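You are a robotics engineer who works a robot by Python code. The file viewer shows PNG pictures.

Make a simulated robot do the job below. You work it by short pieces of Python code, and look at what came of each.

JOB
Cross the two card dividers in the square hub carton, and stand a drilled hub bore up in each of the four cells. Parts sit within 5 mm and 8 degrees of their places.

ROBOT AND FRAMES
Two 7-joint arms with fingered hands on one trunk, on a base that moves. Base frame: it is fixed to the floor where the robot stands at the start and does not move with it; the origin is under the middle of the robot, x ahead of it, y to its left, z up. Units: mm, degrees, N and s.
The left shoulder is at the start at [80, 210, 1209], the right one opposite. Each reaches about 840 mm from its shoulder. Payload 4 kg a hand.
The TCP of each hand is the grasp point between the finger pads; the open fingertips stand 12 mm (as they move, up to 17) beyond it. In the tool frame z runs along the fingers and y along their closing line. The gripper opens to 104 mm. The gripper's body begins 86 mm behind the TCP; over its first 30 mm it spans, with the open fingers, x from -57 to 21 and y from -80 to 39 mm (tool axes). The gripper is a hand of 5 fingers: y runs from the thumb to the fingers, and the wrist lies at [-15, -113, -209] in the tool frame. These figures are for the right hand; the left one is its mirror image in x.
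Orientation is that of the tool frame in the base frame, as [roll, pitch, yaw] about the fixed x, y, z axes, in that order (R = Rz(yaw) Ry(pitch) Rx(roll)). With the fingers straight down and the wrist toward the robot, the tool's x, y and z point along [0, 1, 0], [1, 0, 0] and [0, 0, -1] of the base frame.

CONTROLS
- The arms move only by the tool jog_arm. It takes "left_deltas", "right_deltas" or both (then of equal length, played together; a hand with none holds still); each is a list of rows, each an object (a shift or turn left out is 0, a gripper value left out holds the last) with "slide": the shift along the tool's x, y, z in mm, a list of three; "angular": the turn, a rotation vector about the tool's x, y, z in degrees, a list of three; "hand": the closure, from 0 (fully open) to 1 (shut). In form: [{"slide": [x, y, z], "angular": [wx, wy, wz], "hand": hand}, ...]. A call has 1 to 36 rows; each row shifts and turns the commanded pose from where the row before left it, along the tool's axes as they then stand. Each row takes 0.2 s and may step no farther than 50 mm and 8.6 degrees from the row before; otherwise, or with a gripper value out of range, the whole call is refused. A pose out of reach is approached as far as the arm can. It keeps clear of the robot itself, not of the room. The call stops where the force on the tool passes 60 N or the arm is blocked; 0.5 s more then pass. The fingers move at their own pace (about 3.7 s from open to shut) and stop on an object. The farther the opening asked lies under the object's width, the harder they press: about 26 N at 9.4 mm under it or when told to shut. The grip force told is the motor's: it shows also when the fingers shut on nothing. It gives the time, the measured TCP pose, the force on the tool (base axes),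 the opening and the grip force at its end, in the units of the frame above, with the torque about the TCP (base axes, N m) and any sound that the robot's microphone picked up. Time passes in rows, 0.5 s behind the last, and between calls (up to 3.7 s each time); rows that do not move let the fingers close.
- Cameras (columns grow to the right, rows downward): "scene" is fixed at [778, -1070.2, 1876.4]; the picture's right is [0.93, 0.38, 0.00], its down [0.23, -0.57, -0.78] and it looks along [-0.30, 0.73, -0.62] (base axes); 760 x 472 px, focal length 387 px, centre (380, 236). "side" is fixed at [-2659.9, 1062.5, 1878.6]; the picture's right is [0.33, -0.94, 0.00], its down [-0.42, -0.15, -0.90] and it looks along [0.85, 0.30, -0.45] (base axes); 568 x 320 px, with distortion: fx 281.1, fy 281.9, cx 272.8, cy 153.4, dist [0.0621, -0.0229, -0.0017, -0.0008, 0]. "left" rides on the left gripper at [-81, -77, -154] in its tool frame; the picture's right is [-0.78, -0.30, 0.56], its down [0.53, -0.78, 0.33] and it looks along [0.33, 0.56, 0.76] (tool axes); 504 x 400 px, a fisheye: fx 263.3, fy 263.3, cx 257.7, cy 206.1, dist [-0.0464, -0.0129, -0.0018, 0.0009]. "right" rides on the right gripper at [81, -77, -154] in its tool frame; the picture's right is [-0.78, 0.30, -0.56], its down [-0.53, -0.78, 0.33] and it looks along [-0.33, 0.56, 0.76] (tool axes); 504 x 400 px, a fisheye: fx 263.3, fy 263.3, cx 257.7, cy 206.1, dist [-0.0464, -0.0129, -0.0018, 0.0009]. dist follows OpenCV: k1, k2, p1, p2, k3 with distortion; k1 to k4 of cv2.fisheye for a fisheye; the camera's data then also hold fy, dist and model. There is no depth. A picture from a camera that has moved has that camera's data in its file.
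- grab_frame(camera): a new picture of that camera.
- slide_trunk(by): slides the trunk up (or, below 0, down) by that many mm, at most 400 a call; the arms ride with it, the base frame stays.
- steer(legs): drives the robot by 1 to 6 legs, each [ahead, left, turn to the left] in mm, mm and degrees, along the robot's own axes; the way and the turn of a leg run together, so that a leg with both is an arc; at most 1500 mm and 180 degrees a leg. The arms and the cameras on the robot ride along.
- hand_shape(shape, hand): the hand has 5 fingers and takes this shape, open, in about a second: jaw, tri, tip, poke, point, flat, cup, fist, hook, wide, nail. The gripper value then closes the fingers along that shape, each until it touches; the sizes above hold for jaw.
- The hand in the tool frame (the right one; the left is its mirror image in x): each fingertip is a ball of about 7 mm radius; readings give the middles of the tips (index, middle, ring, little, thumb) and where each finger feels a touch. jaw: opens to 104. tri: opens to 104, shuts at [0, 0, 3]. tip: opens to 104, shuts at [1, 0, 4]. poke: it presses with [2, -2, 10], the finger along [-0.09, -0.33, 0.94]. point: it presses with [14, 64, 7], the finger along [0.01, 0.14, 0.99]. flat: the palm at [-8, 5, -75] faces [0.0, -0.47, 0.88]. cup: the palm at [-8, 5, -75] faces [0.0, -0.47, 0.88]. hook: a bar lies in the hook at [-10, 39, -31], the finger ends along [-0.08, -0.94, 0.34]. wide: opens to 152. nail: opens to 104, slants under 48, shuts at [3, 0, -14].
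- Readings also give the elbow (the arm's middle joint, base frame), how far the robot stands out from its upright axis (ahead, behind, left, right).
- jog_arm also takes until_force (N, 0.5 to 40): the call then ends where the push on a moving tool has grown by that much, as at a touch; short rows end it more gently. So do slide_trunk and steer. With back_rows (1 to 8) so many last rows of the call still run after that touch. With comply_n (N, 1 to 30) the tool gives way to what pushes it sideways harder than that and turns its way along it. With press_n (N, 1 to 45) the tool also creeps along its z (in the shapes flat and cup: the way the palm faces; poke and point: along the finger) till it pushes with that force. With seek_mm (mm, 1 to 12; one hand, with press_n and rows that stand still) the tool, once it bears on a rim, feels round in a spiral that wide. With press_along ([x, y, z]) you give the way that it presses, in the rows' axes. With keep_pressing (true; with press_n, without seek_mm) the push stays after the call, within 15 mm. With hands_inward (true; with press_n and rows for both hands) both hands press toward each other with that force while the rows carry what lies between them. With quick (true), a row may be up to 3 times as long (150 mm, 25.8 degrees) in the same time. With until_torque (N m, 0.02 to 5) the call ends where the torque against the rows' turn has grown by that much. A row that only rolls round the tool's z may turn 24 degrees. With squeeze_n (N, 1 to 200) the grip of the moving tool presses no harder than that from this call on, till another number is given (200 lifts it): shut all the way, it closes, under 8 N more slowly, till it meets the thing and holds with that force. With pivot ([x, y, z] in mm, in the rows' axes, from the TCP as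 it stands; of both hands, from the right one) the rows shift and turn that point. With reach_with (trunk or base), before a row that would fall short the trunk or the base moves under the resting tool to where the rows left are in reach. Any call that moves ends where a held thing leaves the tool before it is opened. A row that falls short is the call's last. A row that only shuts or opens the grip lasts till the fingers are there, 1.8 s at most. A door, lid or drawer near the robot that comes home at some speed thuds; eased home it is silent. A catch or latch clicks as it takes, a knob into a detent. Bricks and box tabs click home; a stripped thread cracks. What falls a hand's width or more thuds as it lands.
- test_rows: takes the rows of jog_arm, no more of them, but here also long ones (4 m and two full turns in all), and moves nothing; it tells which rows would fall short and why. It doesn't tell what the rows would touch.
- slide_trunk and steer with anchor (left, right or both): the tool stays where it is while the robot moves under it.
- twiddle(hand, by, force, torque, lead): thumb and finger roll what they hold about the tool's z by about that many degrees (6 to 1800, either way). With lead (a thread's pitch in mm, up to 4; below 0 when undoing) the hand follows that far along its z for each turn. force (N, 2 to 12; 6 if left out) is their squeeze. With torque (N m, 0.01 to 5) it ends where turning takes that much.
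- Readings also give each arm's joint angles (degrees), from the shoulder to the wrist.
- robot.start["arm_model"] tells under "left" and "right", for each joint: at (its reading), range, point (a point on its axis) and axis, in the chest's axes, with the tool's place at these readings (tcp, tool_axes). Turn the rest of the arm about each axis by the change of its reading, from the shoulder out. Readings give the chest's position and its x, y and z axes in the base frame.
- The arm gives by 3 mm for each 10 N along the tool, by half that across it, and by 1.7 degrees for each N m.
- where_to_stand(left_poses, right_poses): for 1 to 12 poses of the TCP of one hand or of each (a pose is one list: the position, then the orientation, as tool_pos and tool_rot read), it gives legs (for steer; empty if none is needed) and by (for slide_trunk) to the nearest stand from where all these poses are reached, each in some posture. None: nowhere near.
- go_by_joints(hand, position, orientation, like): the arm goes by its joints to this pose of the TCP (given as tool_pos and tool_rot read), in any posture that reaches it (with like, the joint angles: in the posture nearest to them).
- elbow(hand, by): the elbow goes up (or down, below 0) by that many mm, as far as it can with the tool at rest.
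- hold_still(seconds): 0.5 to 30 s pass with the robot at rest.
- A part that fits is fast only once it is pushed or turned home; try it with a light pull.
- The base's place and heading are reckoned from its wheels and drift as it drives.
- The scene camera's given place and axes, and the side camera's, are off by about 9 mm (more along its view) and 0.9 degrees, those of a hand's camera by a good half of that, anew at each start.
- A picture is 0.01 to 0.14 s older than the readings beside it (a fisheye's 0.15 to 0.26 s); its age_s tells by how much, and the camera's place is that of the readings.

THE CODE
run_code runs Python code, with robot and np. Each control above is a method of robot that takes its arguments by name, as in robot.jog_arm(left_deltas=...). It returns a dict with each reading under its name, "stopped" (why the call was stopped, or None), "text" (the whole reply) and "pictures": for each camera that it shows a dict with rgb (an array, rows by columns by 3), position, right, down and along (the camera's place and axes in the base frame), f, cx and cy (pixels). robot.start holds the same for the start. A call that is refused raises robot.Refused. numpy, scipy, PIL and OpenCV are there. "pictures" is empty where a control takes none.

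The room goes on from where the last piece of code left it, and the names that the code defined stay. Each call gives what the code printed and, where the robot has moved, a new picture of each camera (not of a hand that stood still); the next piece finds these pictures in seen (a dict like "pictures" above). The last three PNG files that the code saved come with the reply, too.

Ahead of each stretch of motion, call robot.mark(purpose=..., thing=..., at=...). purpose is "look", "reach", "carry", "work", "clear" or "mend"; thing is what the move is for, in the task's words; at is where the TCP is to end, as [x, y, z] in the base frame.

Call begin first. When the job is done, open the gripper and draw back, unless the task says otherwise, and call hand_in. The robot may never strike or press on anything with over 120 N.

Request:
begin()

```text
The code runs in /workdir/runs/start0.
t: 0.0
left_tool_pos: [492.7, 142.3, 1031.2]
left_tool_rot: [-179.9, 0.0, 90.0]
left_contact_force: [-0.5, -0.4, 0.0]
left_moment: [0.0, -0.01, 0.0]
left_opening: 103.7
left_gripper_force: 0.0
left_shape: jaw
left_fingertips: [[-6.3, 58.2, 3.0], [10.5, 59.4, 4.1], [28.1, 59.8, -0.1], [43.3, 57.6, -19.6], [-0.1, -59.4, 2.3]]
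left_joint angles: [-6.7, 40.2, -4.0, 111.9, -4.2, -115.4, 7.5]
left_elbow: [258.1, 192.1, 967.8]
right_tool_pos: [544.5, -279.2, 1075.0]
right_tool_rot: [-179.9, -0.1, 89.9]
right_contact_force: [-0.5, -0.3, 0.5]
right_moment: [0.0, -0.01, 0.03]
right_opening: 103.7
right_gripper_force: 0.0
right_shape: jaw
right_fingertips: [[5.9, 57.1, 3.0], [-10.6, 59.6, 4.4], [-28.1, 59.4, -0.2], [-42.9, 56.5, -19.2], [-0.1, -59.0, 2.3]]
right_joint angles: [16.1, 53.3, -3.0, 97.6, 11.6, -113.9, -5.2]
right_elbow: [297.1, -273.6, 1012.2]
trunk travel left (down, up): [-584.0, 256.0]
robot x, y, heading: [-2.9, 1.3, -0.2]
stands out: [620.0, 270.0, 281.0, 343.0]
chest position: [3.8, -1.1, 1209.7]
chest axes: [[1.0, 0.0, -0.0028], [0.0, 1.0, 0.0004], [0.0028, -0.0004, 1.0]]
at 0 s; pictures: scene, right, left, side
```

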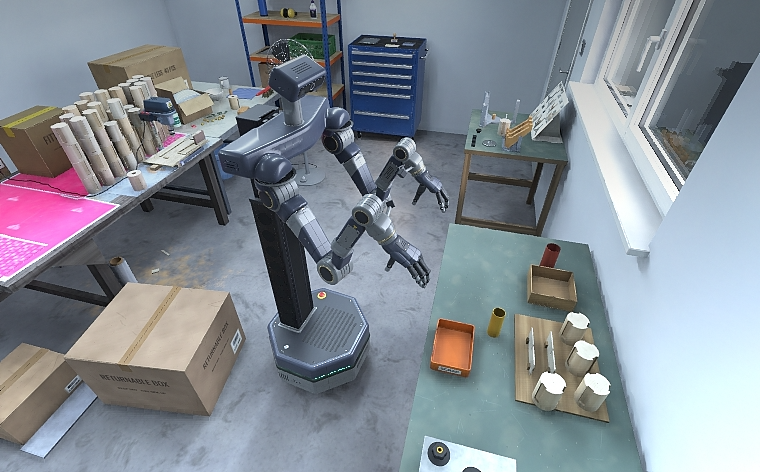

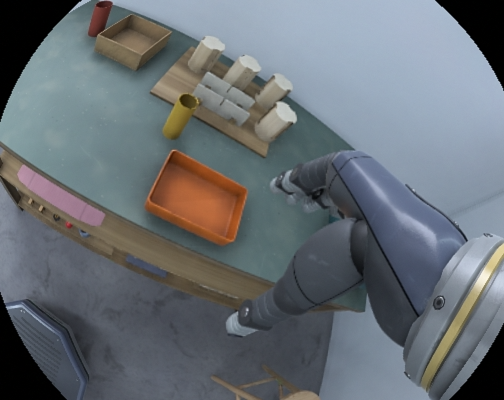

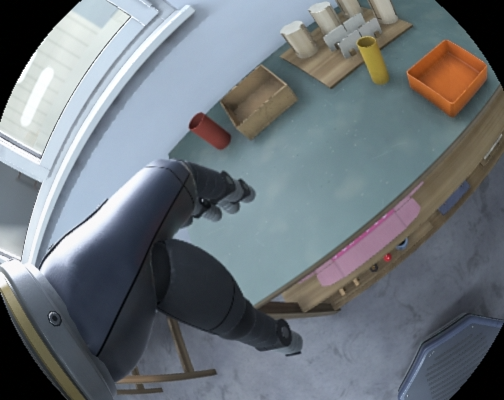

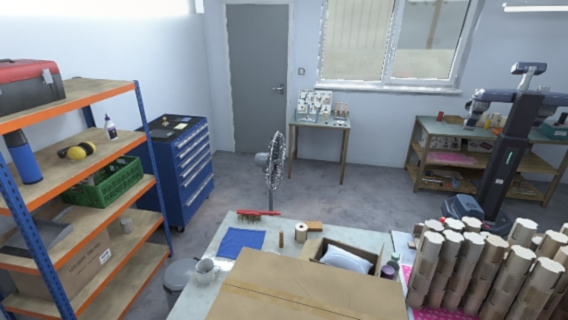

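```python
from PIL import Image
import cv2
print(robot.start.keys())
P=robot.start['pictures']
for k,v in P.items():
    print(k,{a:b for a,b in v.items() if a!='rgb'})
def crop(p,box,s,name):
    im=Image.fromarray(p['rgb'] if isinstance(p,dict) else p).crop(box)
    im=im.resize((im.width*s,im.height*s),Image.BICUBIC); im.save(name)
crop(P['scene'],(480,230,640,430),6,'a.png')
crop(P['right'],(80,0,320,170),5,'b.png')
crop(P['left'],(180,0,420,160),5,'c.png')
print(robot.start['arm_model'])
```

```text
dict_keys(['stopped', 'text', 't', 'left_tool_pos', 'left_tool_rot', 'left_contact_force', 'left_moment', 'left_opening', 'left_gripper_force', 'left_shape', 'left_fingertips', 'left_joint angles', 'left_elbow', 'right_tool_pos', 'right_tool_rot', 'right_contact_force', 'right_moment', 'right_opening', 'right_gripper_force', 'right_shape', 'right_fingertips', 'right_joint angles', 'right_elbow', 'trunk travel left (down, up)', 'robot x, y, heading', 'stands out', 'chest position', 'chest axes', 'pictures', 'arm_model'])
scene {'position': array([  778. , -1070.2,  1876.4]), 'right': array([0.9262, 0.3771, 0.    ]), 'down': array([ 0.2339, -0.5745, -0.7843]), 'along': array([-0.2958,  0.7264, -0.6203]), 'f': 386.7, 'cx': 380.0, 'cy': 236.0, 'age_s': 0.11}
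right {'position': array([ 467.7, -200.6, 1228.7]), 'right': array([ 0.2982, -0.7765,  0.555 ]), 'down': array([-0.777 , -0.5352, -0.3313]), 'along': array([ 0.5543, -0.3325, -0.763 ]), 'f': 263.3, 'cx': 257.7, 'cy': 206.1, 'fy': 263.3, 'dist': array([-0.0464, -0.0129, -0.0018,  0.0009]), 'model': 'fisheye', 'age_s': 0.197}
left {'position': array([ 415.9,   59.3, 1187.2]), 'right': array([-0.2968, -0.7763, -0.5562]), 'down': array([-0.7787,  0.5339, -0.3297]), 'along': array([ 0.5528,  0.3352, -0.7629]), 'f': 263.3, 'cx': 257.7, 'cy': 206.1, 'fy': 263.3, 'dist': array([-0.0464, -0.0129, -0.0018,  0.0009]), 'model': 'fisheye', 'age_s': 0.206}
side {'position': array([-2659.9,  1062.5,  1878.6]), 'right': array([ 0.33 , -0.944,  0.   ]), 'down': array([-0.4207, -0.1471, -0.8952]), 'along': array([ 0.8451,  0.2954, -0.4457]), 'f': 281.1, 'cx': 272.8, 'cy': 153.4, 'fy': 281.9, 'dist': array([ 0.0621, -0.0229, -0.0017, -0.0008,  0.    ]), 'model': 'radial', 'age_s': 0.139}
{'left': {'at': [-6.74, 40.18, -3.97, 111.94, -4.23, -115.44, 7.54], 'range': [[-107.0, 107.0], [-66.0, 124.0], [-147.0, 147.0], [2.0, 147.0], [-164.0, 164.0], [-115.0, 115.0], [-172.0, 172.0]], 'point': [[76.4, 210.6, 70.2], [76.6, 210.5, 0.2], [134.4, 203.7, -68.4], [254.5, 190.9, -241.3], [280.5, 182.1, -147.2], [372.8, 158.0, 33.1], [415.2, 158.0, -22.6]], 'axis': [[-0.0028, 0.0004, 1.0], [-0.1173, -0.9931, 0.0001], [-0.6429, 0.076, 0.7622], [-0.1695, -0.9845, -0.0448], [-0.4526, 0.1181, -0.8839], [-0.1044, -0.9914, -0.079], [-0.6054, 0.0004, 0.796]], 'slides': [False, False, False, False, False, False, False], 'tcp': [487.2, 142.9, -175.6], 'tool_axes': [[0.0, 1.0, -0.0005], [1.0, 0.0, 0.0044], [0.0044, -0.0005, -1.0]]}, 'right': {'at': [16.12, 53.33, -3.04, 97.56, 11.6, -113.94, -5.24], 'range': [[-107.0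, 107.0], [-66.0, 124.0], [-147.0, 147.0], [2.0, 147.0], [-164.0, 164.0], [-115.0, 115.0], [-172.0, 172.0]], 'point': [[76.4, -209.4, 70.4], [76.6, -209.5, 0.4], [146.1, -229.5, -53.1], [296.5, -274.1, -194.1], [325.7, -277.4, -100.6], [423.3, -294.6, 77.7], [465.7, -294.5, 22.0]], 'axis': [[0.0028, -0.0004, -1.0], [-0.2777, -0.9607, -0.0004], [0.7722, -0.223, -0.595], [-0.247, -0.9681, 0.0422], [0.4788, -0.084, 0.8739], [-0.0726, -0.9958, -0.056], [0.6054, 0.0006, -0.7959]], 'slides': [False, False, False, False, False, False, False], 'tcp': [537.7, -279.4, -131.0], 'tool_axes': [[-0.0001, 1.0, 0.0007], [1.0, 0.0001, 0.0045], [0.0045, 0.0007, -1.0]]}}
at 0 s; pictures: a.png, b.png, c.png
```

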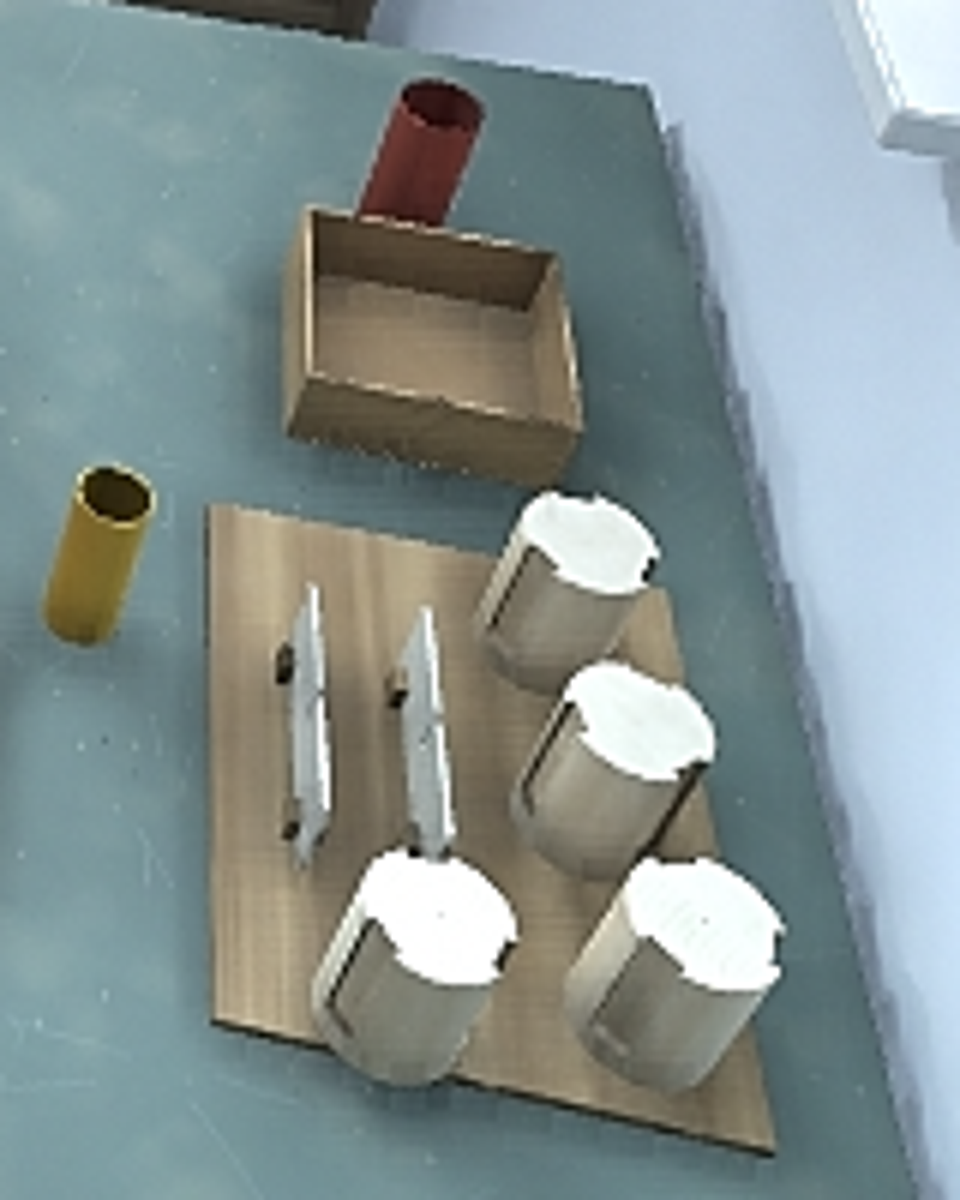

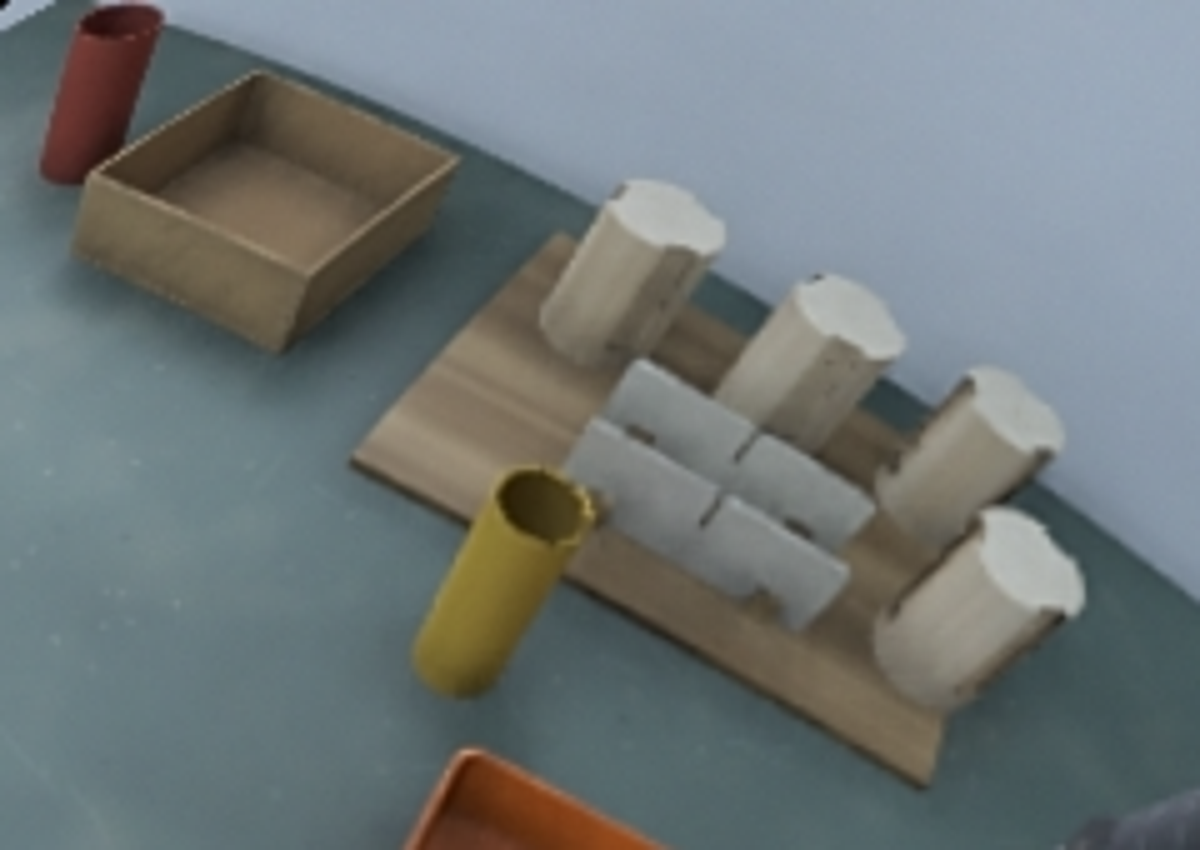

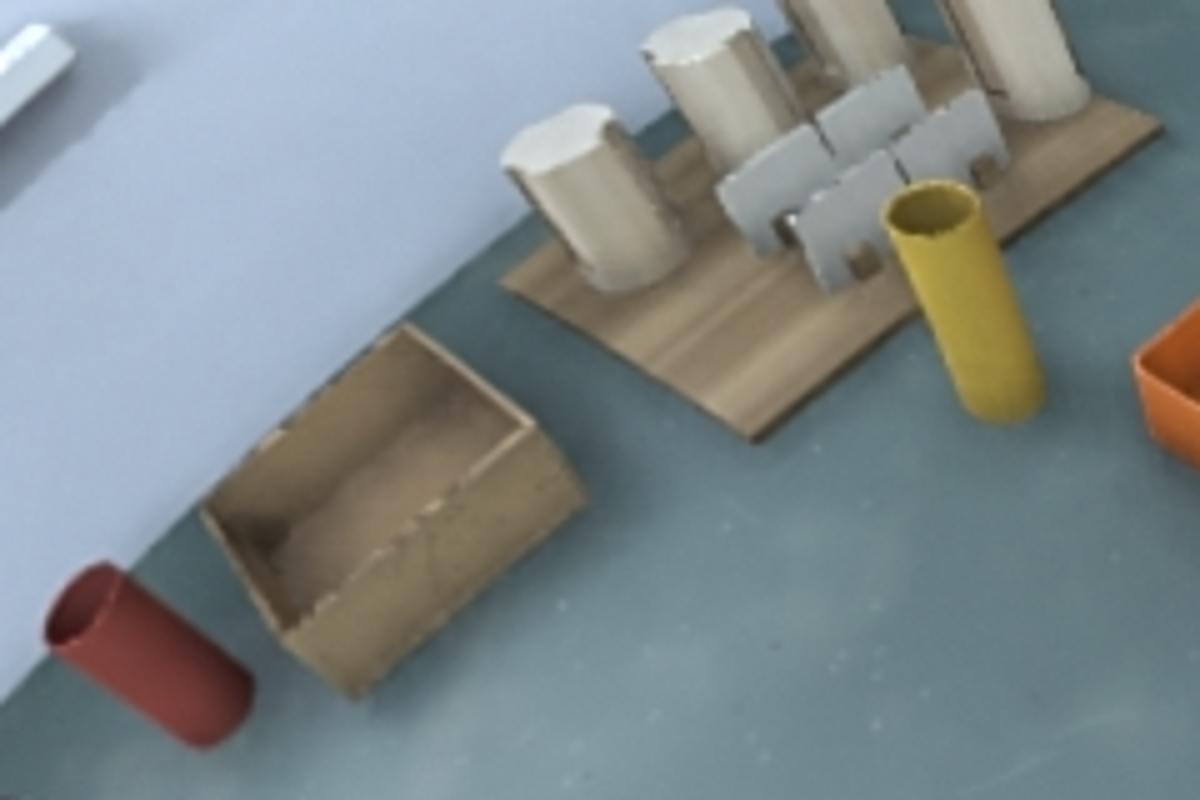

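```python
from scipy.spatial.transform import Rotation as Rot
def ray(p,u,v):
    if p.get('model')=='fisheye':
        K=np.array([[p['f'],0,p['cx']],[0,p['fy'],p['cy']],[0,0,1]])
        x,y=cv2.fisheye.undistortPoints(np.array([[[u,v]]],float),K,np.array(p['dist'],float))[0,0]
    elif p.get('model')=='radial':
        K=np.array([[p['f'],0,p['cx']],[0,p['fy'],p['cy']],[0,0,1]])
        x,y=cv2.undistortPoints(np.array([[[u,v]]],float),K,np.array(p['dist'],float))[0,0]
    else:
        x,y=(u-p['cx'])/p['f'],(v-p['cy'])/p['f']
    d=x*np.array(p['right'])+y*np.array(p['down'])+np.array(p['along'])
    return np.array(p['position'],float),d/np.linalg.norm(d)
def proj(p,X):
    X=np.atleast_2d(np.array(X,float))-p['position']
    c=np.stack([X@p['right'],X@p['down'],X@p['along']],1)
    if p.get('model')=='fisheye':
        r=np.hypot(c[:,0],c[:,1]); th=np.arctan2(r,c[:,2]); k=p['dist']
        td=th*(1+k[0]*th**2+k[1]*th**4+k[2]*th**6+k[3]*th**8)
        s=td/np.maximum(r,1e-9)
        return np.stack([p['cx']+p['f']*s*c[:,0],p['cy']+p['fy']*s*c[:,1]],1)
    if p.get('model')=='radial':
        K=np.array([[p['f'],0,p['cx']],[0,p['fy'],p['cy']],[0,0,1]])
        return cv2.projectPoints(c,np.zeros(3),np.zeros(3),K,np.array(p['dist'],float))[0][:,0]
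    return np.stack([p['cx']+p['f']*c[:,0]/c[:,2],p['cy']+p['f']*c[:,1]/c[:,2]],1)
def tri(obs):
    A=np.zeros((3,3));b=np.zeros(3);R=[]
    for p,u,v in obs:
        o,d=ray(p,u,v);M=np.eye(3)-np.outer(d,d);A+=M;b+=M@o;R.append((o,M))
    X=np.linalg.solve(A,b)
    return X,[round(float(np.linalg.norm(M@(X-o))),1) for o,M in R]
def onz(p,u,v,z):
    o,d=ray(p,u,v);return o+d*(z-o[2])/d[2]
def avg(cam,n=8):
    ims=[];
    for i in range(n):
        r=robot.grab_frame(camera=cam);p=r['pictures'][cam];ims.append(p['rgb'].astype(float))
    p=dict(p);p['rgb']=np.clip(np.mean(ims,0)+.5,0,255).astype(np.uint8);p['ims']=ims
    return p,r
S0,r=avg('scene');print(r.keys(),r.get('t'));print(r['text'])
R0,r=avg('right');L0,r=avg('left');D0,r=avg('side')
print(r['text'])
print(np.std(S0['ims'],0).mean())
crop(S0,(500,290,630,430),8,'a.png')
crop(R0,(170,20,310,160),8,'b.png')
crop(S0,(0,0,380,250),4,'c.png')
```

```text
dict_keys(['stopped', 'text', 'taken', 'pictures']) None
taken
taken
0.7037755098946944
at 0 s; pictures: a.png, b.png, c.png
```

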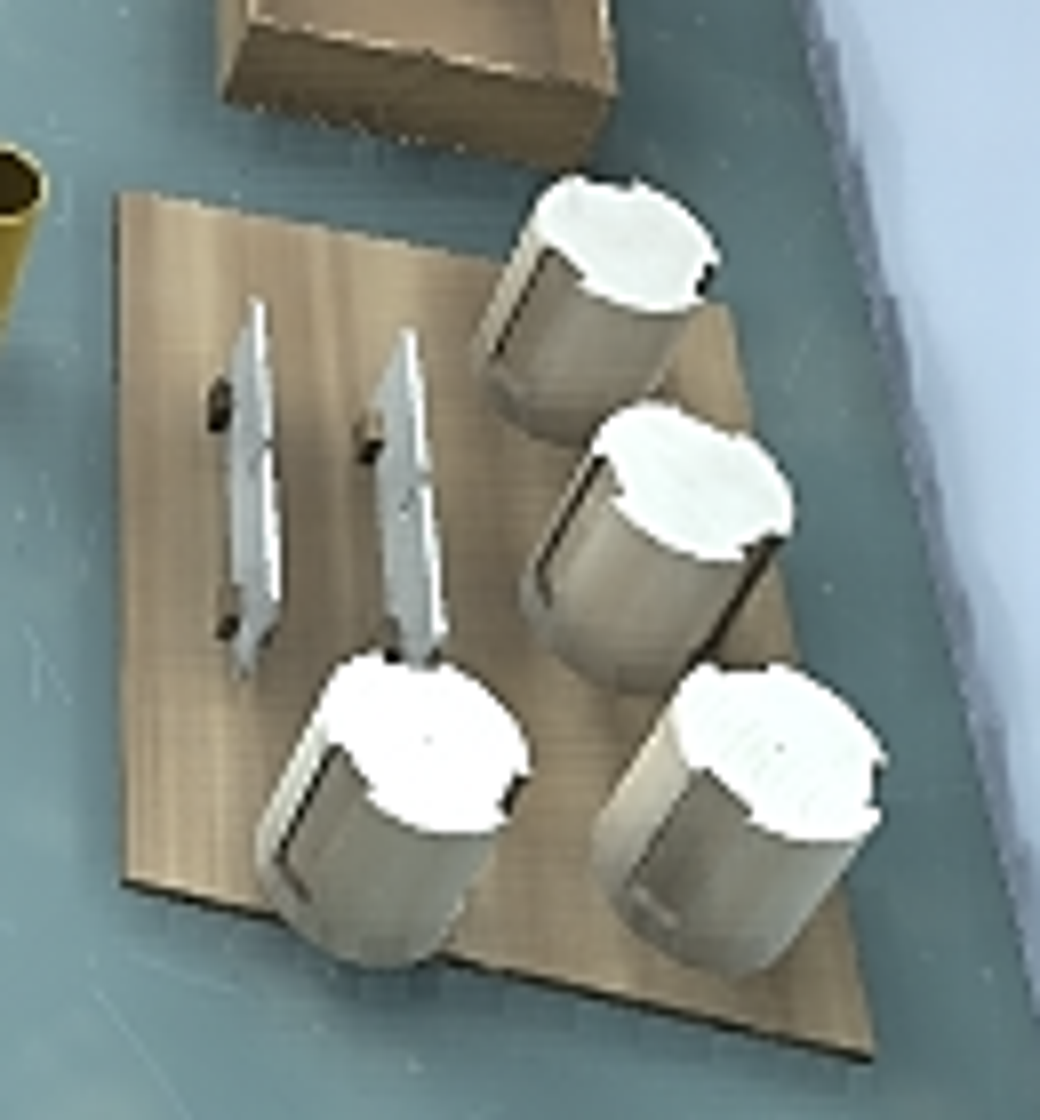

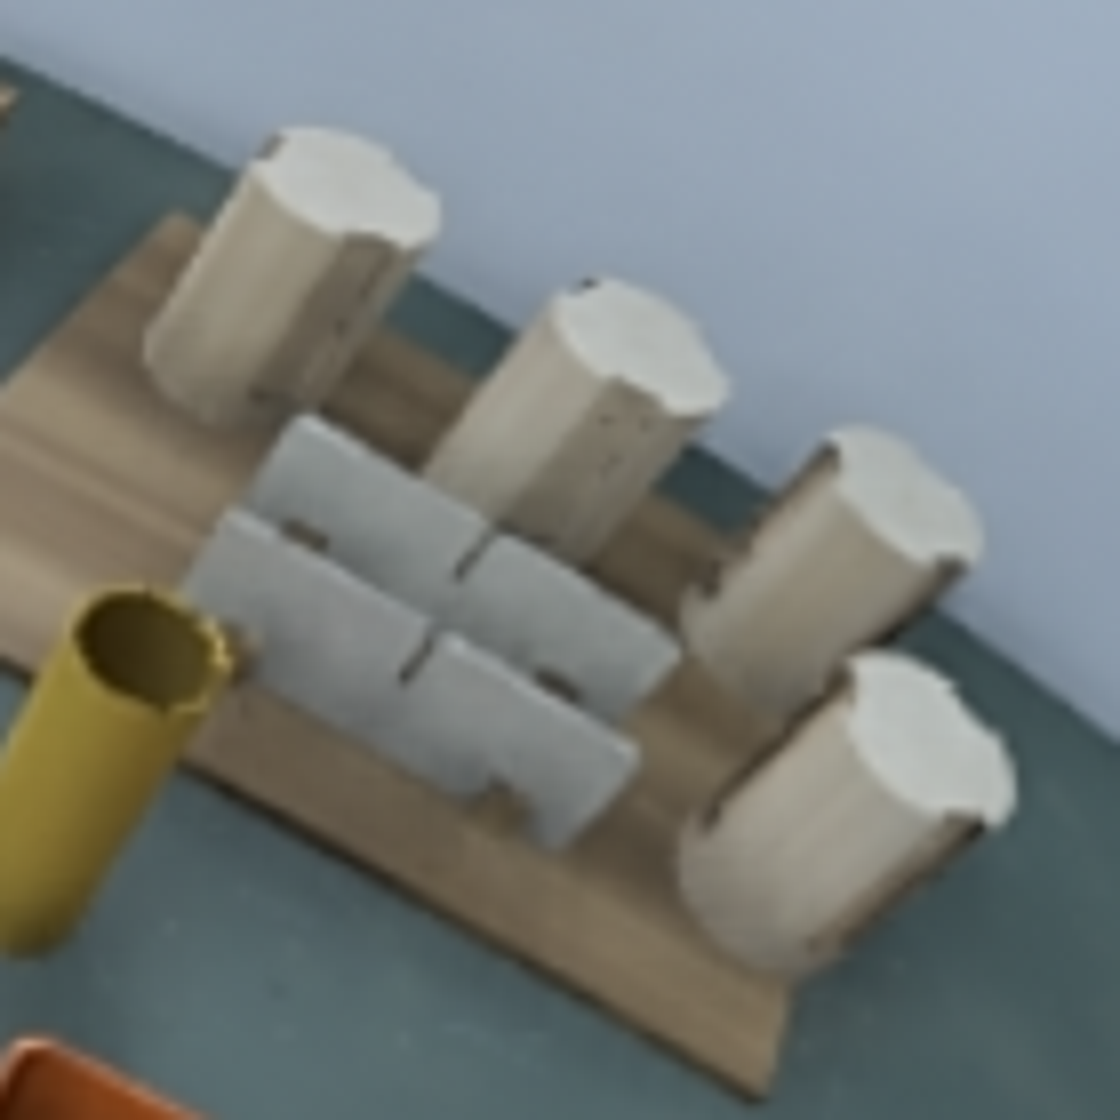

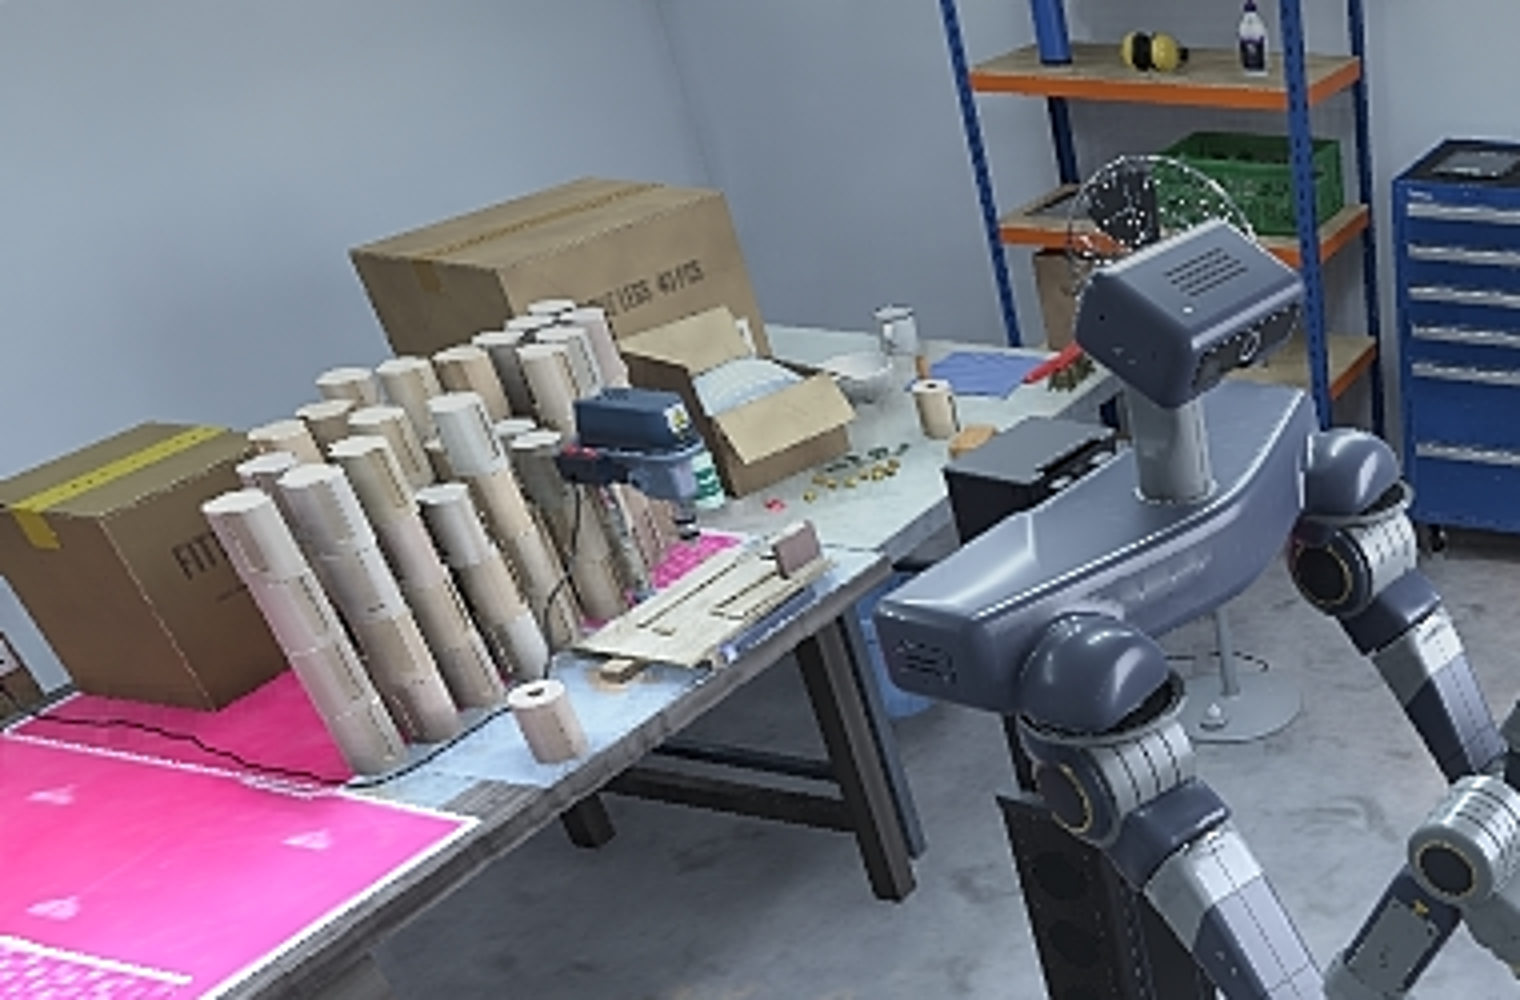

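```python
def cv(box,s): return lambda x,y:(box[0]+(x)/s-0.5,box[1]+(y)/s-0.5)
cs=cv((480,230),6);cr=cv((80,0),5);cl=cv((180,0),5)
pts={
'carton top near-left':[(S0,*cs(307,208)),(R0,*cr(92,173)),(L0,*cl(283,637))],
'carton top near-right':[(S0,*cs(307,376)),(R0,*cr(308,277)),(L0,*cl(533,425))],
'carton top far-right':[(S0,*cs(581,428)),(R0,*cr(459,157)),(L0,*cl(404,324))],
'carton top far-left':[(S0,*cs(557,254)),(R0,*cr(257,70)),(L0,*cl(203,508))],
'carton bot near-right':[(S0,*cs(287,434)),(R0,*cr(281,352)),(L0,*cl(588,497))],
'carton bot near-left':[(R0,*cr(72,253)),(L0,*cl(353,699))],
'board near-left':[(S0,*cs(209,504)),(R0,*cr(351,457)),(L0,*cl(753,437))],
'board near-right':[(S0,*cs(213,1018)),(R0,*cr(930,782)),(L0,*cl(1163,125))],
'board far-left':[(S0,*cs(664,589)),(R0,*cr(561,232)),(L0,*cl(500,281))],
'div1 top left':[(S0,*cs(312,585)),(R0,*cr(597,418)),(L0,*cl(794,213))],
'div1 top right':[(S0,*cs(326,815)),(R0,*cr(847,568)),(L0,*cl(979,90))],
'div1 slot':[(S0,*cs(319,695)),(R0,*cr(723,492)),(L0,*cl(889,150))],
'div2 top left':[(S0,*cs(426,608)),(R0,*cr(640,360)),(L0,*cl(718,184))],
'div2 top right':[(S0,*cs(450,840)),(R0,*cr(873,506)),(L0,*cl(904,66))],
'div2 slot':[(S0,*cs(437,715)),(R0,*cr(760,430)),(L0,*cl(812,121))],
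'hub1':[(S0,*cs(589,542)),(R0,*cr(666,216)),(L0,*cl(558,137))],
'hub2':[(S0,*cs(640,722)),(R0,*cr(850,318)),(L0,*cl(697,37))],
'hub3':[(S0,*cs(703,923)),(R0,*cr(1017,410))],
'hub4':[(S0,*cs(440,916)),(R0,*cr(1032,560))],
'yellow top':[(S0,*cs(116,493)),(R0,*cr(544,505)),(L0,*cl(932,209))],
'red top':[(S0,*cs(441,103)),(R0,*cr(122,22)),(L0,*cl(83,604))],
}
G={}
for k,o in pts.items():
    X,e=tri(o);G[k]=X;print(k,X.round(1),e)
```

```text
carton top near-left [904.2 195.7 833. ] [9.3, 9.4, 8.0]
carton top near-right [917.8  43.1 832. ] [7.0, 7.3, 7.3]
carton top far-right [1072.5   59.8  832.1] [7.6, 6.7, 8.4]
carton top far-left [1057.3  213.4  829.6] [10.4, 7.9, 9.8]
carton bot near-right [917.6  43.4 779.3] [7.2, 8.1, 8.8]
carton bot near-left [928.1 206.4 750.5] [4.7, 4.7]
board near-left [878.7 -35.4 784.7] [5.5, 6.6, 8.5]
board near-right [ 921.9 -364.4  784.2] [1.3, 7.5, 8.7]
board far-left [1131.3   -3.2  784.6] [7.1, 6.5, 8.8]
div1 top left [ 933.2 -124.2  840.2] [4.2, 4.8, 7.6]
div1 top right [ 954.  -265.3  836.1] [2.1, 6.1, 8.1]
div1 slot [ 944.3 -193.5  836.6] [3.0, 5.6, 7.9]
div2 top left [ 993.  -116.2  838.7] [4.6, 4.2, 6.6]
div2 top right [1011.8 -258.7  835.3] [4.3, 3.9, 8.0]
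div2 slot [1002.2 -186.3  838.2] [4.4, 4.7, 7.4]
hub1 [1064.2  -72.2  876.3] [5.6, 2.9, 6.3]
hub2 [1089.1 -183.8  874.2] [5.3, 3.1, 6.6]
hub3 [1117.1 -289.8  879.5] [0.6, 0.6]
hub4 [1003.  -332.7  880. ] [0.8, 0.8]
yellow top [ 820.5 -141.4  885.1] [4.8, 4.6, 7.1]
red top [970.7 269.1 882.3] [13.2, 10.7, 8.8]
at 0 s; pictures: none, as the robot has not moved
```

```python
for uv in [(449,224),(401,471),(588,244),(640,471)]:
    print('scene',uv,onz(S0,*uv,777).round(0))
for uv in [(0,144),(100,208),(200,258),(270,281),(364,310)]:
    print('right',uv,onz(R0,*uv,777).round(0))
for uv in [(256,305),(350,240),(430,170),(495,92),(168,152)]:
    print('left',uv,onz(L0,*uv,777).round(0))
crop(D0,(390,50,568,240),6,'a.png')
crop(S0,(240,100,500,420),4,'b.png')
Image.fromarray(np.hstack([R0['rgb'],L0['rgb']])).resize((2016,800),Image.BICUBIC).save('c.png')
```

```text
scene (449, 224) [524. 427. 777.]
scene (401, 471) [ 674. -672.  777.]
scene (588, 244) [1136.  514.  777.]
scene (640, 471) [1248. -438.  777.]
right (0, 144) [564. 169. 777.]
right (100, 208) [ 600. -120.  777.]
right (200, 258) [ 623. -326.  777.]
right (270, 281) [ 652. -486.  777.]
right (364, 310) [ 702. -843.  777.]
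left (256, 305) [529. 314. 777.]
left (350, 240) [552. 108. 777.]
left (430, 170) [575. -74. 777.]
left (495, 92) [ 612. -342.  777.]
left (168, 152) [1113.  479.  777.]
at 0 s; pictures: a.png, b.png
```

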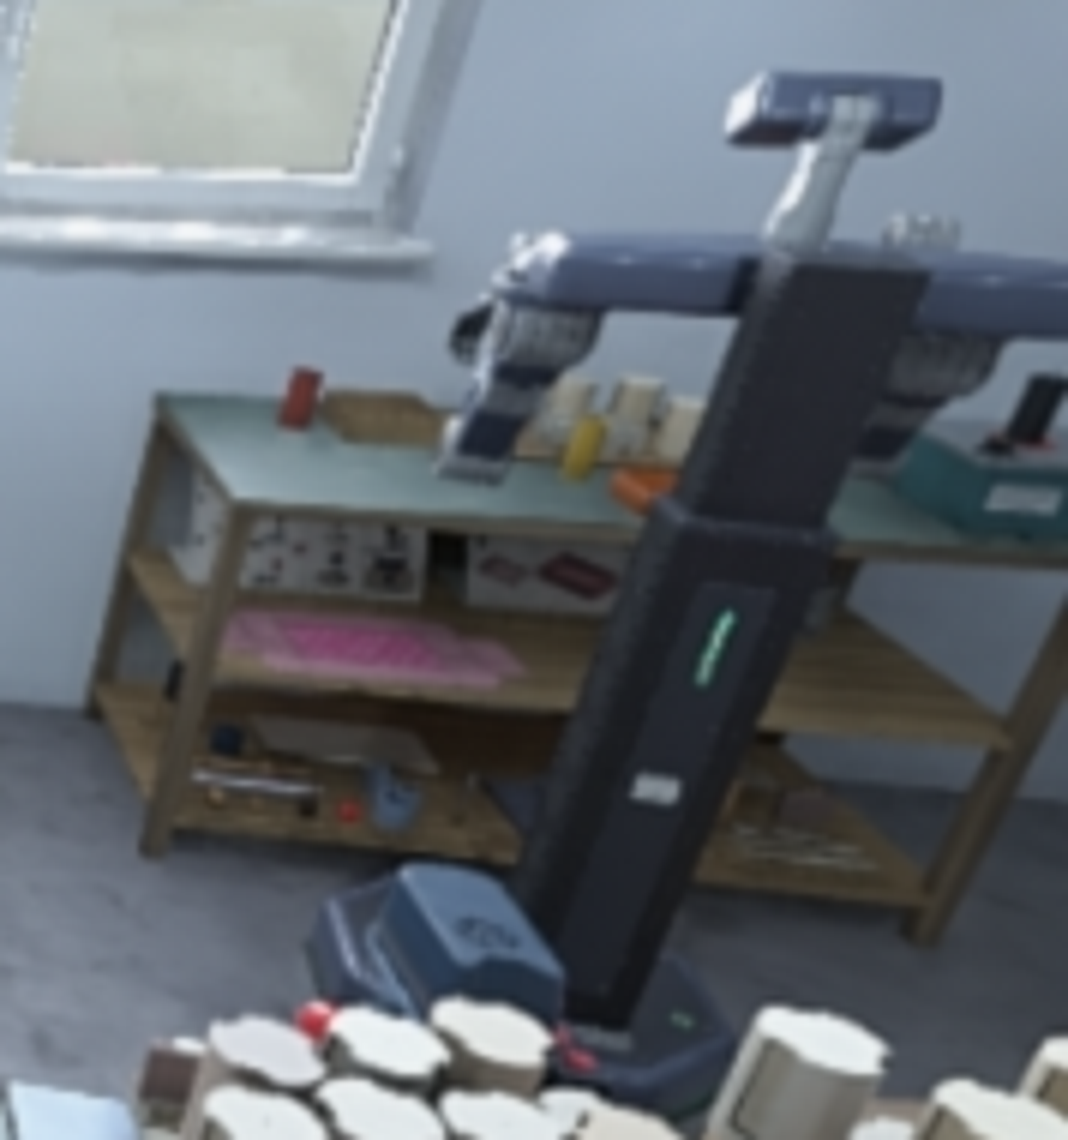

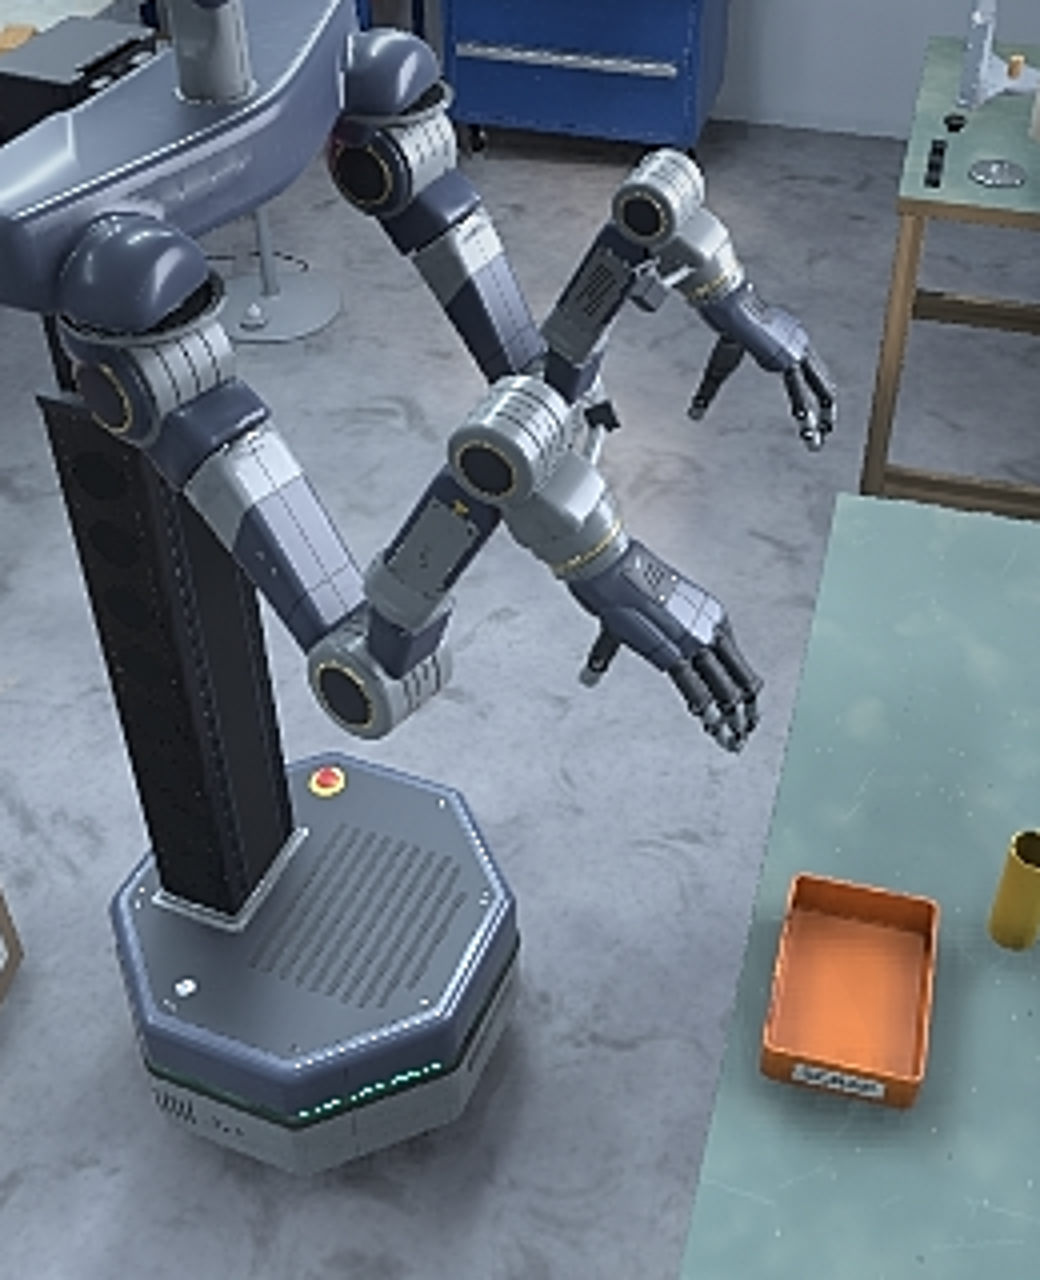

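```python
c=cv((240,100),4)
for z in (200,250):
  print(z,[tuple(onz(S0,*c(*q),z)[:2].round(0)) for q in [(335,752),(452,785),(517,905),(460,1040),(297,1085),(152,1040),(112,910)]])
print([tuple(onz(S0,*c(*q),20)[:2].round(0)) for q in [(300,1176),(460,1122),(155,1120)]])
for z in (850,900): print([tuple(onz(S0,*q,z).round(0)) for q in [(424,436),(516,459)]])
print([tuple(onz(S0,*q,820).round(0)) for q in [(438,319),(474,325),(470,372),(431,364)]])
AM=robot.start['arm_model']
def fk(side,q,full=False):
    m=AM[side];R=np.eye(3);t=np.zeros(3);pts=[];axs=[]
    for i in range(7):
        p=np.array(m['point'][i]);a=np.array(m['axis'][i]);a=a/np.linalg.norm(a)
        pts.append(R@p+t);axs.append(R@a)
        th=np.radians(q[i]-m['at'][i]);K=np.array([[0,-a[2],a[1]],[a[2],0,-a[0]],[-a[1],a[0],0]])
        Ri=np.eye(3)+np.sin(th)*K+(1-np.cos(th))*K@K
        t=R@(p-Ri@p)+t;R=R@Ri
    P=R@np.array(m['tcp'])+t;T=R@np.array(m['tool_axes']).T
    return (P,T,np.array(pts),np.array(axs)) if full else (P,T)
for s in ('left','right'):
    P_,T_,pp,aa=fk(s,[0]*7,True);print(s,P_.round(0),T_.round(2),pp.round(0),aa.round(2))
```

```text
200 [(np.float64(-149.0), np.float64(305.0)), (np.float64(42.0), np.float64(311.0)), (np.float64(217.0), np.float64(146.0)), (np.float64(235.0), np.float64(-73.0)), (np.float64(78.0), np.float64(-204.0)), (np.float64(-120.0), np.float64(-217.0)), (np.float64(-285.0), np.float64(-67.0))]
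250 [(np.float64(-121.0), np.float64(264.0)), (np.float64(64.0), np.float64(270.0)), (np.float64(234.0), np.float64(110.0)), (np.float64(251.0), np.float64(-103.0)), (np.float64(99.0), np.float64(-230.0)), (np.float64(-93.0), np.float64(-243.0)), (np.float64(-253.0), np.float64(-97.0))]
[(np.float64(72.0), np.float64(-224.0)), (np.float64(229.0), np.float64(-78.0)), (np.float64(-144.0), np.float64(-227.0))]
[(np.float64(709.0), np.float64(-598.0), np.float64(850.0)), (np.float64(936.0), np.float64(-565.0), np.float64(850.0))]
[(np.float64(712.0), np.float64(-621.0), np.float64(900.0)), (np.float64(928.0), np.float64(-590.0), np.float64(900.0))]
[(np.float64(635.0), np.float64(-187.0), np.float64(820.0)), (np.float64(756.0), np.float64(-165.0), np.float64(820.0)), (np.float64(780.0), np.float64(-349.0), np.float64(820.0)), (np.float64(662.0), np.float64(-367.0), np.float64(820.0))]
left [  44.  195. -835.] [[ 0.   0.8 -0.6]
 [ 1.  -0.  -0. ]
 [-0.  -0.6 -0.8]] [[  76.  211.   70.]
 [  77.  211.    0.]
 [  77.  210.  -90.]
 [  57.  210. -300.]
 [  78.  210. -396.]
 [  78.  210. -600.]
 [  79.  210. -670.]] [[-0.  0.  1.]
 [ 0. -1.  0.]
 [-0.  0.  1.]
 [-0. -1.  0.]
 [-0.  0.  1.]
 [-0. -1.  0.]
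 [-0.  0.  1.]]
right [  44. -195. -835.] [[-0.   0.8 -0.6]
 [ 1.  -0.  -0. ]
 [-0.  -0.6 -0.8]] [[  76. -209.   70.]
 [  77. -209.    0.]
 [  77. -209.  -90.]
 [  57. -210. -300.]
 [  78. -210. -396.]
 [  78. -210. -599.]
 [  78. -210. -669.]] [[ 0. -0. -1.]
 [-0. -1.  0.]
 [ 0. -0. -1.]
 [-0. -1.  0.]
 [ 0. -0. -1.]
 [-0. -1.  0.]
 [ 0. -0. -1.]]
at 0 s; pictures: none, as the robot has not moved
```

```python
robot.mark(purpose="reach",thing="card dividers",at=[760,84,971])
r=robot.steer(legs=[[285,-143,7.8]])
print(r['text'])
if not r['stopped']:
    r=robot.slide_trunk(by=-60)
    print(r['text'])
last=r
```

```text
t: 2.9
left_tool_pos: [758.5, 89.4, 1030.9]
left_tool_rot: [-179.9, 0.1, 98.3]
left_contact_force: [0.0, 0.0, 0.3]
left_moment: [0.0, 0.03, -0.02]
left_opening: 103.7
left_gripper_force: 0.1
left_shape: jaw
left_fingertips: [[-6.3, 58.2, 3.0], [10.5, 59.4, 4.1], [28.1, 59.8, -0.1], [43.3, 57.6, -19.6], [-0.1, -59.4, 2.3]]
left_joint angles: [-6.7, 40.3, -4.0, 111.9, -4.2, -115.6, 7.5]
left_elbow: [517.1, 102.2, 968.2]
right_tool_pos: [868.7, -322.7, 1074.9]
right_tool_rot: [-179.9, 0.0, 98.2]
right_contact_force: [0.1, -0.6, 0.1]
right_moment: [-0.02, 0.01, 0.02]
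right_opening: 103.7
right_gripper_force: 0.0
right_shape: jaw
right_fingertips: [[5.9, 57.1, 3.0], [-10.6, 59.6, 4.4], [-28.1, 59.4, -0.2], [-42.9, 56.5, -19.2], [-0.1, -59.0, 2.3]]
right_joint angles: [16.1, 53.4, -3.0, 97.5, 11.6, -114.1, -5.2]
right_elbow: [627.0, -353.0, 1015.2]
trunk travel left (down, up): [-584.0, 256.0]
robot x, y, heading: [290.4, -121.8, 8.0]
stands out: [620.0, 270.0, 281.0, 343.0]
chest position: [295.2, -122.8, 1209.4]
chest axes: [[0.9899, 0.1417, -0.0027], [-0.1417, 0.9899, 0.0004], [0.0027, 0.0, 1.0]]
t: 4.2
left_tool_pos: [758.7, 90.2, 972.0]
left_tool_rot: [-179.9, 0.1, 98.2]
left_contact_force: [0.0, -0.2, 0.0]
left_moment: [0.03, 0.01, 0.0]
left_opening: 103.7
left_gripper_force: 0.1
left_shape: jaw
left_fingertips: [[-6.3, 58.2, 3.0], [10.5, 59.4, 4.1], [28.1, 59.8, -0.1], [43.3, 57.6, -19.6], [-0.1, -59.4, 2.3]]
left_joint angles: [-6.8, 40.4, -3.8, 111.9, -4.3, -115.7, 7.4]
left_elbow: [520.2, 102.7, 909.4]
right_tool_pos: [869.9, -322.2, 1016.3]
right_tool_rot: [-179.9, 0.0, 98.2]
right_contact_force: [-0.3, -0.6, -1.1]
right_moment: [-0.02, 0.02, 0.01]
right_opening: 103.7
right_gripper_force: 0.2
right_shape: jaw
right_fingertips: [[5.9, 57.1, 3.0], [-10.6, 59.6, 4.4], [-28.1, 59.4, -0.2], [-42.9, 56.5, -19.2], [-0.1, -59.0, 2.3]]
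right_joint angles: [16.2, 53.6, -3.1, 97.5, 11.7, -114.2, -5.1]
right_elbow: [629.6, -354.3, 953.5]
trunk travel left (down, up): [-524.0, 316.0]
robot x, y, heading: [290.4, -121.8, 8.0]
stands out: [620.0, 270.0, 281.0, 343.0]
chest position: [294.6, -122.5, 1149.5]
chest axes: [[0.9899, 0.1417, -0.0028], [-0.1417, 0.9899, 0.0004], [0.0028, 0.0, 1.0]]
at 4 s; pictures: scene, right, left, side
```

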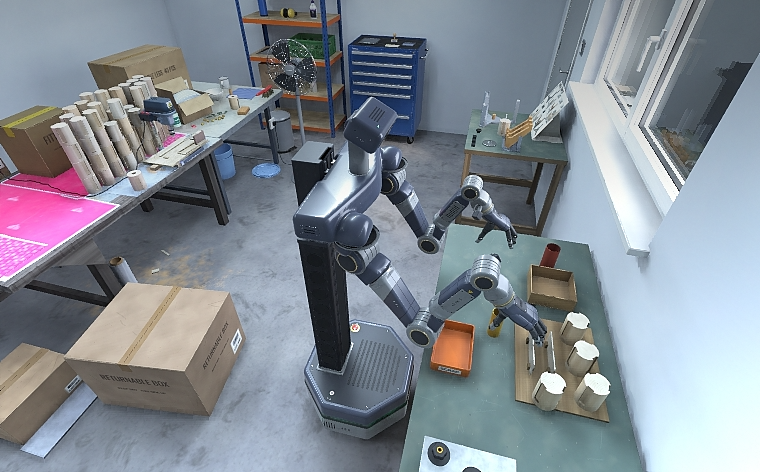

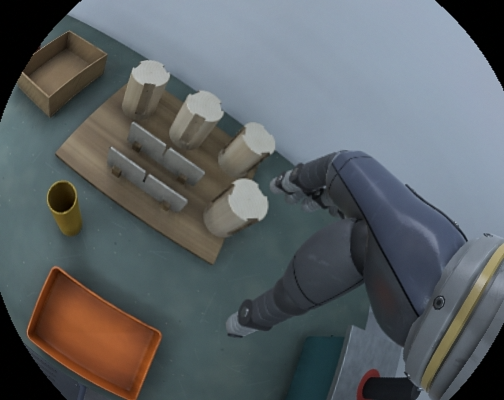

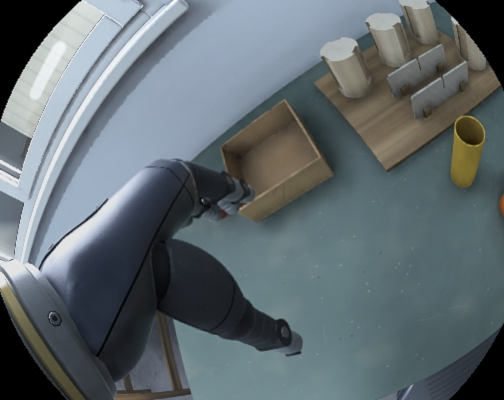

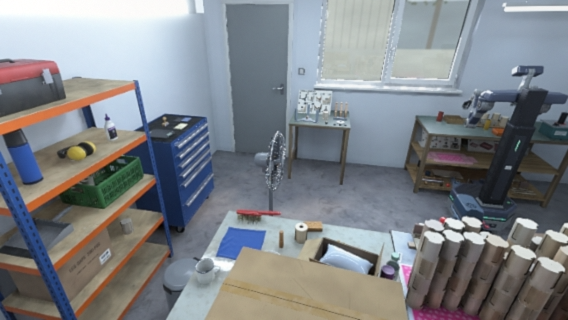

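```python
S1,_=avg('scene');R1,_=avg('right');L1,_=avg('left')
def pose(r,s): return np.array(r[s+'_tool_pos'],float),Rot.from_euler('xyz',r[s+'_tool_rot'],degrees=True).as_matrix()
def campose(p): return np.array(p['position']),np.stack([p['right'],p['down'],p['along']],1)
for nm,p,rr,s in [('R0',R0,robot.start,'right'),('R1',R1,last,'right'),('L0',L0,robot.start,'left'),('L1',L1,last,'left')]:
    t,T=pose(rr,s);c,C=campose(p);print(nm,(T.T@(c-t)).round(2),(T.T@C).round(4).T.tolist())
crop(R1,(95,55,285,245),6,'a.png')
crop(L1,(205,85,345,230),8,'b.png')
crop(L1,(305,0,504,180),6,'c.png')
```

```text
R0 [  78.73  -77.2  -153.43] [[-0.775, 0.2986, -0.5569], [-0.5371, -0.7755, 0.3317], [-0.3329, 0.5562, 0.7615]]
R1 [  80.14  -77.53 -153.56] [[-0.7774, 0.2962, -0.5547], [-0.5336, -0.7776, 0.3327], [-0.3328, 0.5547, 0.7626]]
L0 [ -83.    -77.07 -155.87] [[-0.7763, -0.2958, 0.5567], [0.5339, -0.7781, 0.3311], [0.3352, 0.5541, 0.7619]]
L1 [ -83.25  -76.49 -156.42] [[-0.7749, -0.2966, 0.5581], [0.5357, -0.7768, 0.331], [0.3354, 0.5555, 0.7608]]
at 4 s; pictures: a.png, b.png, c.png
```

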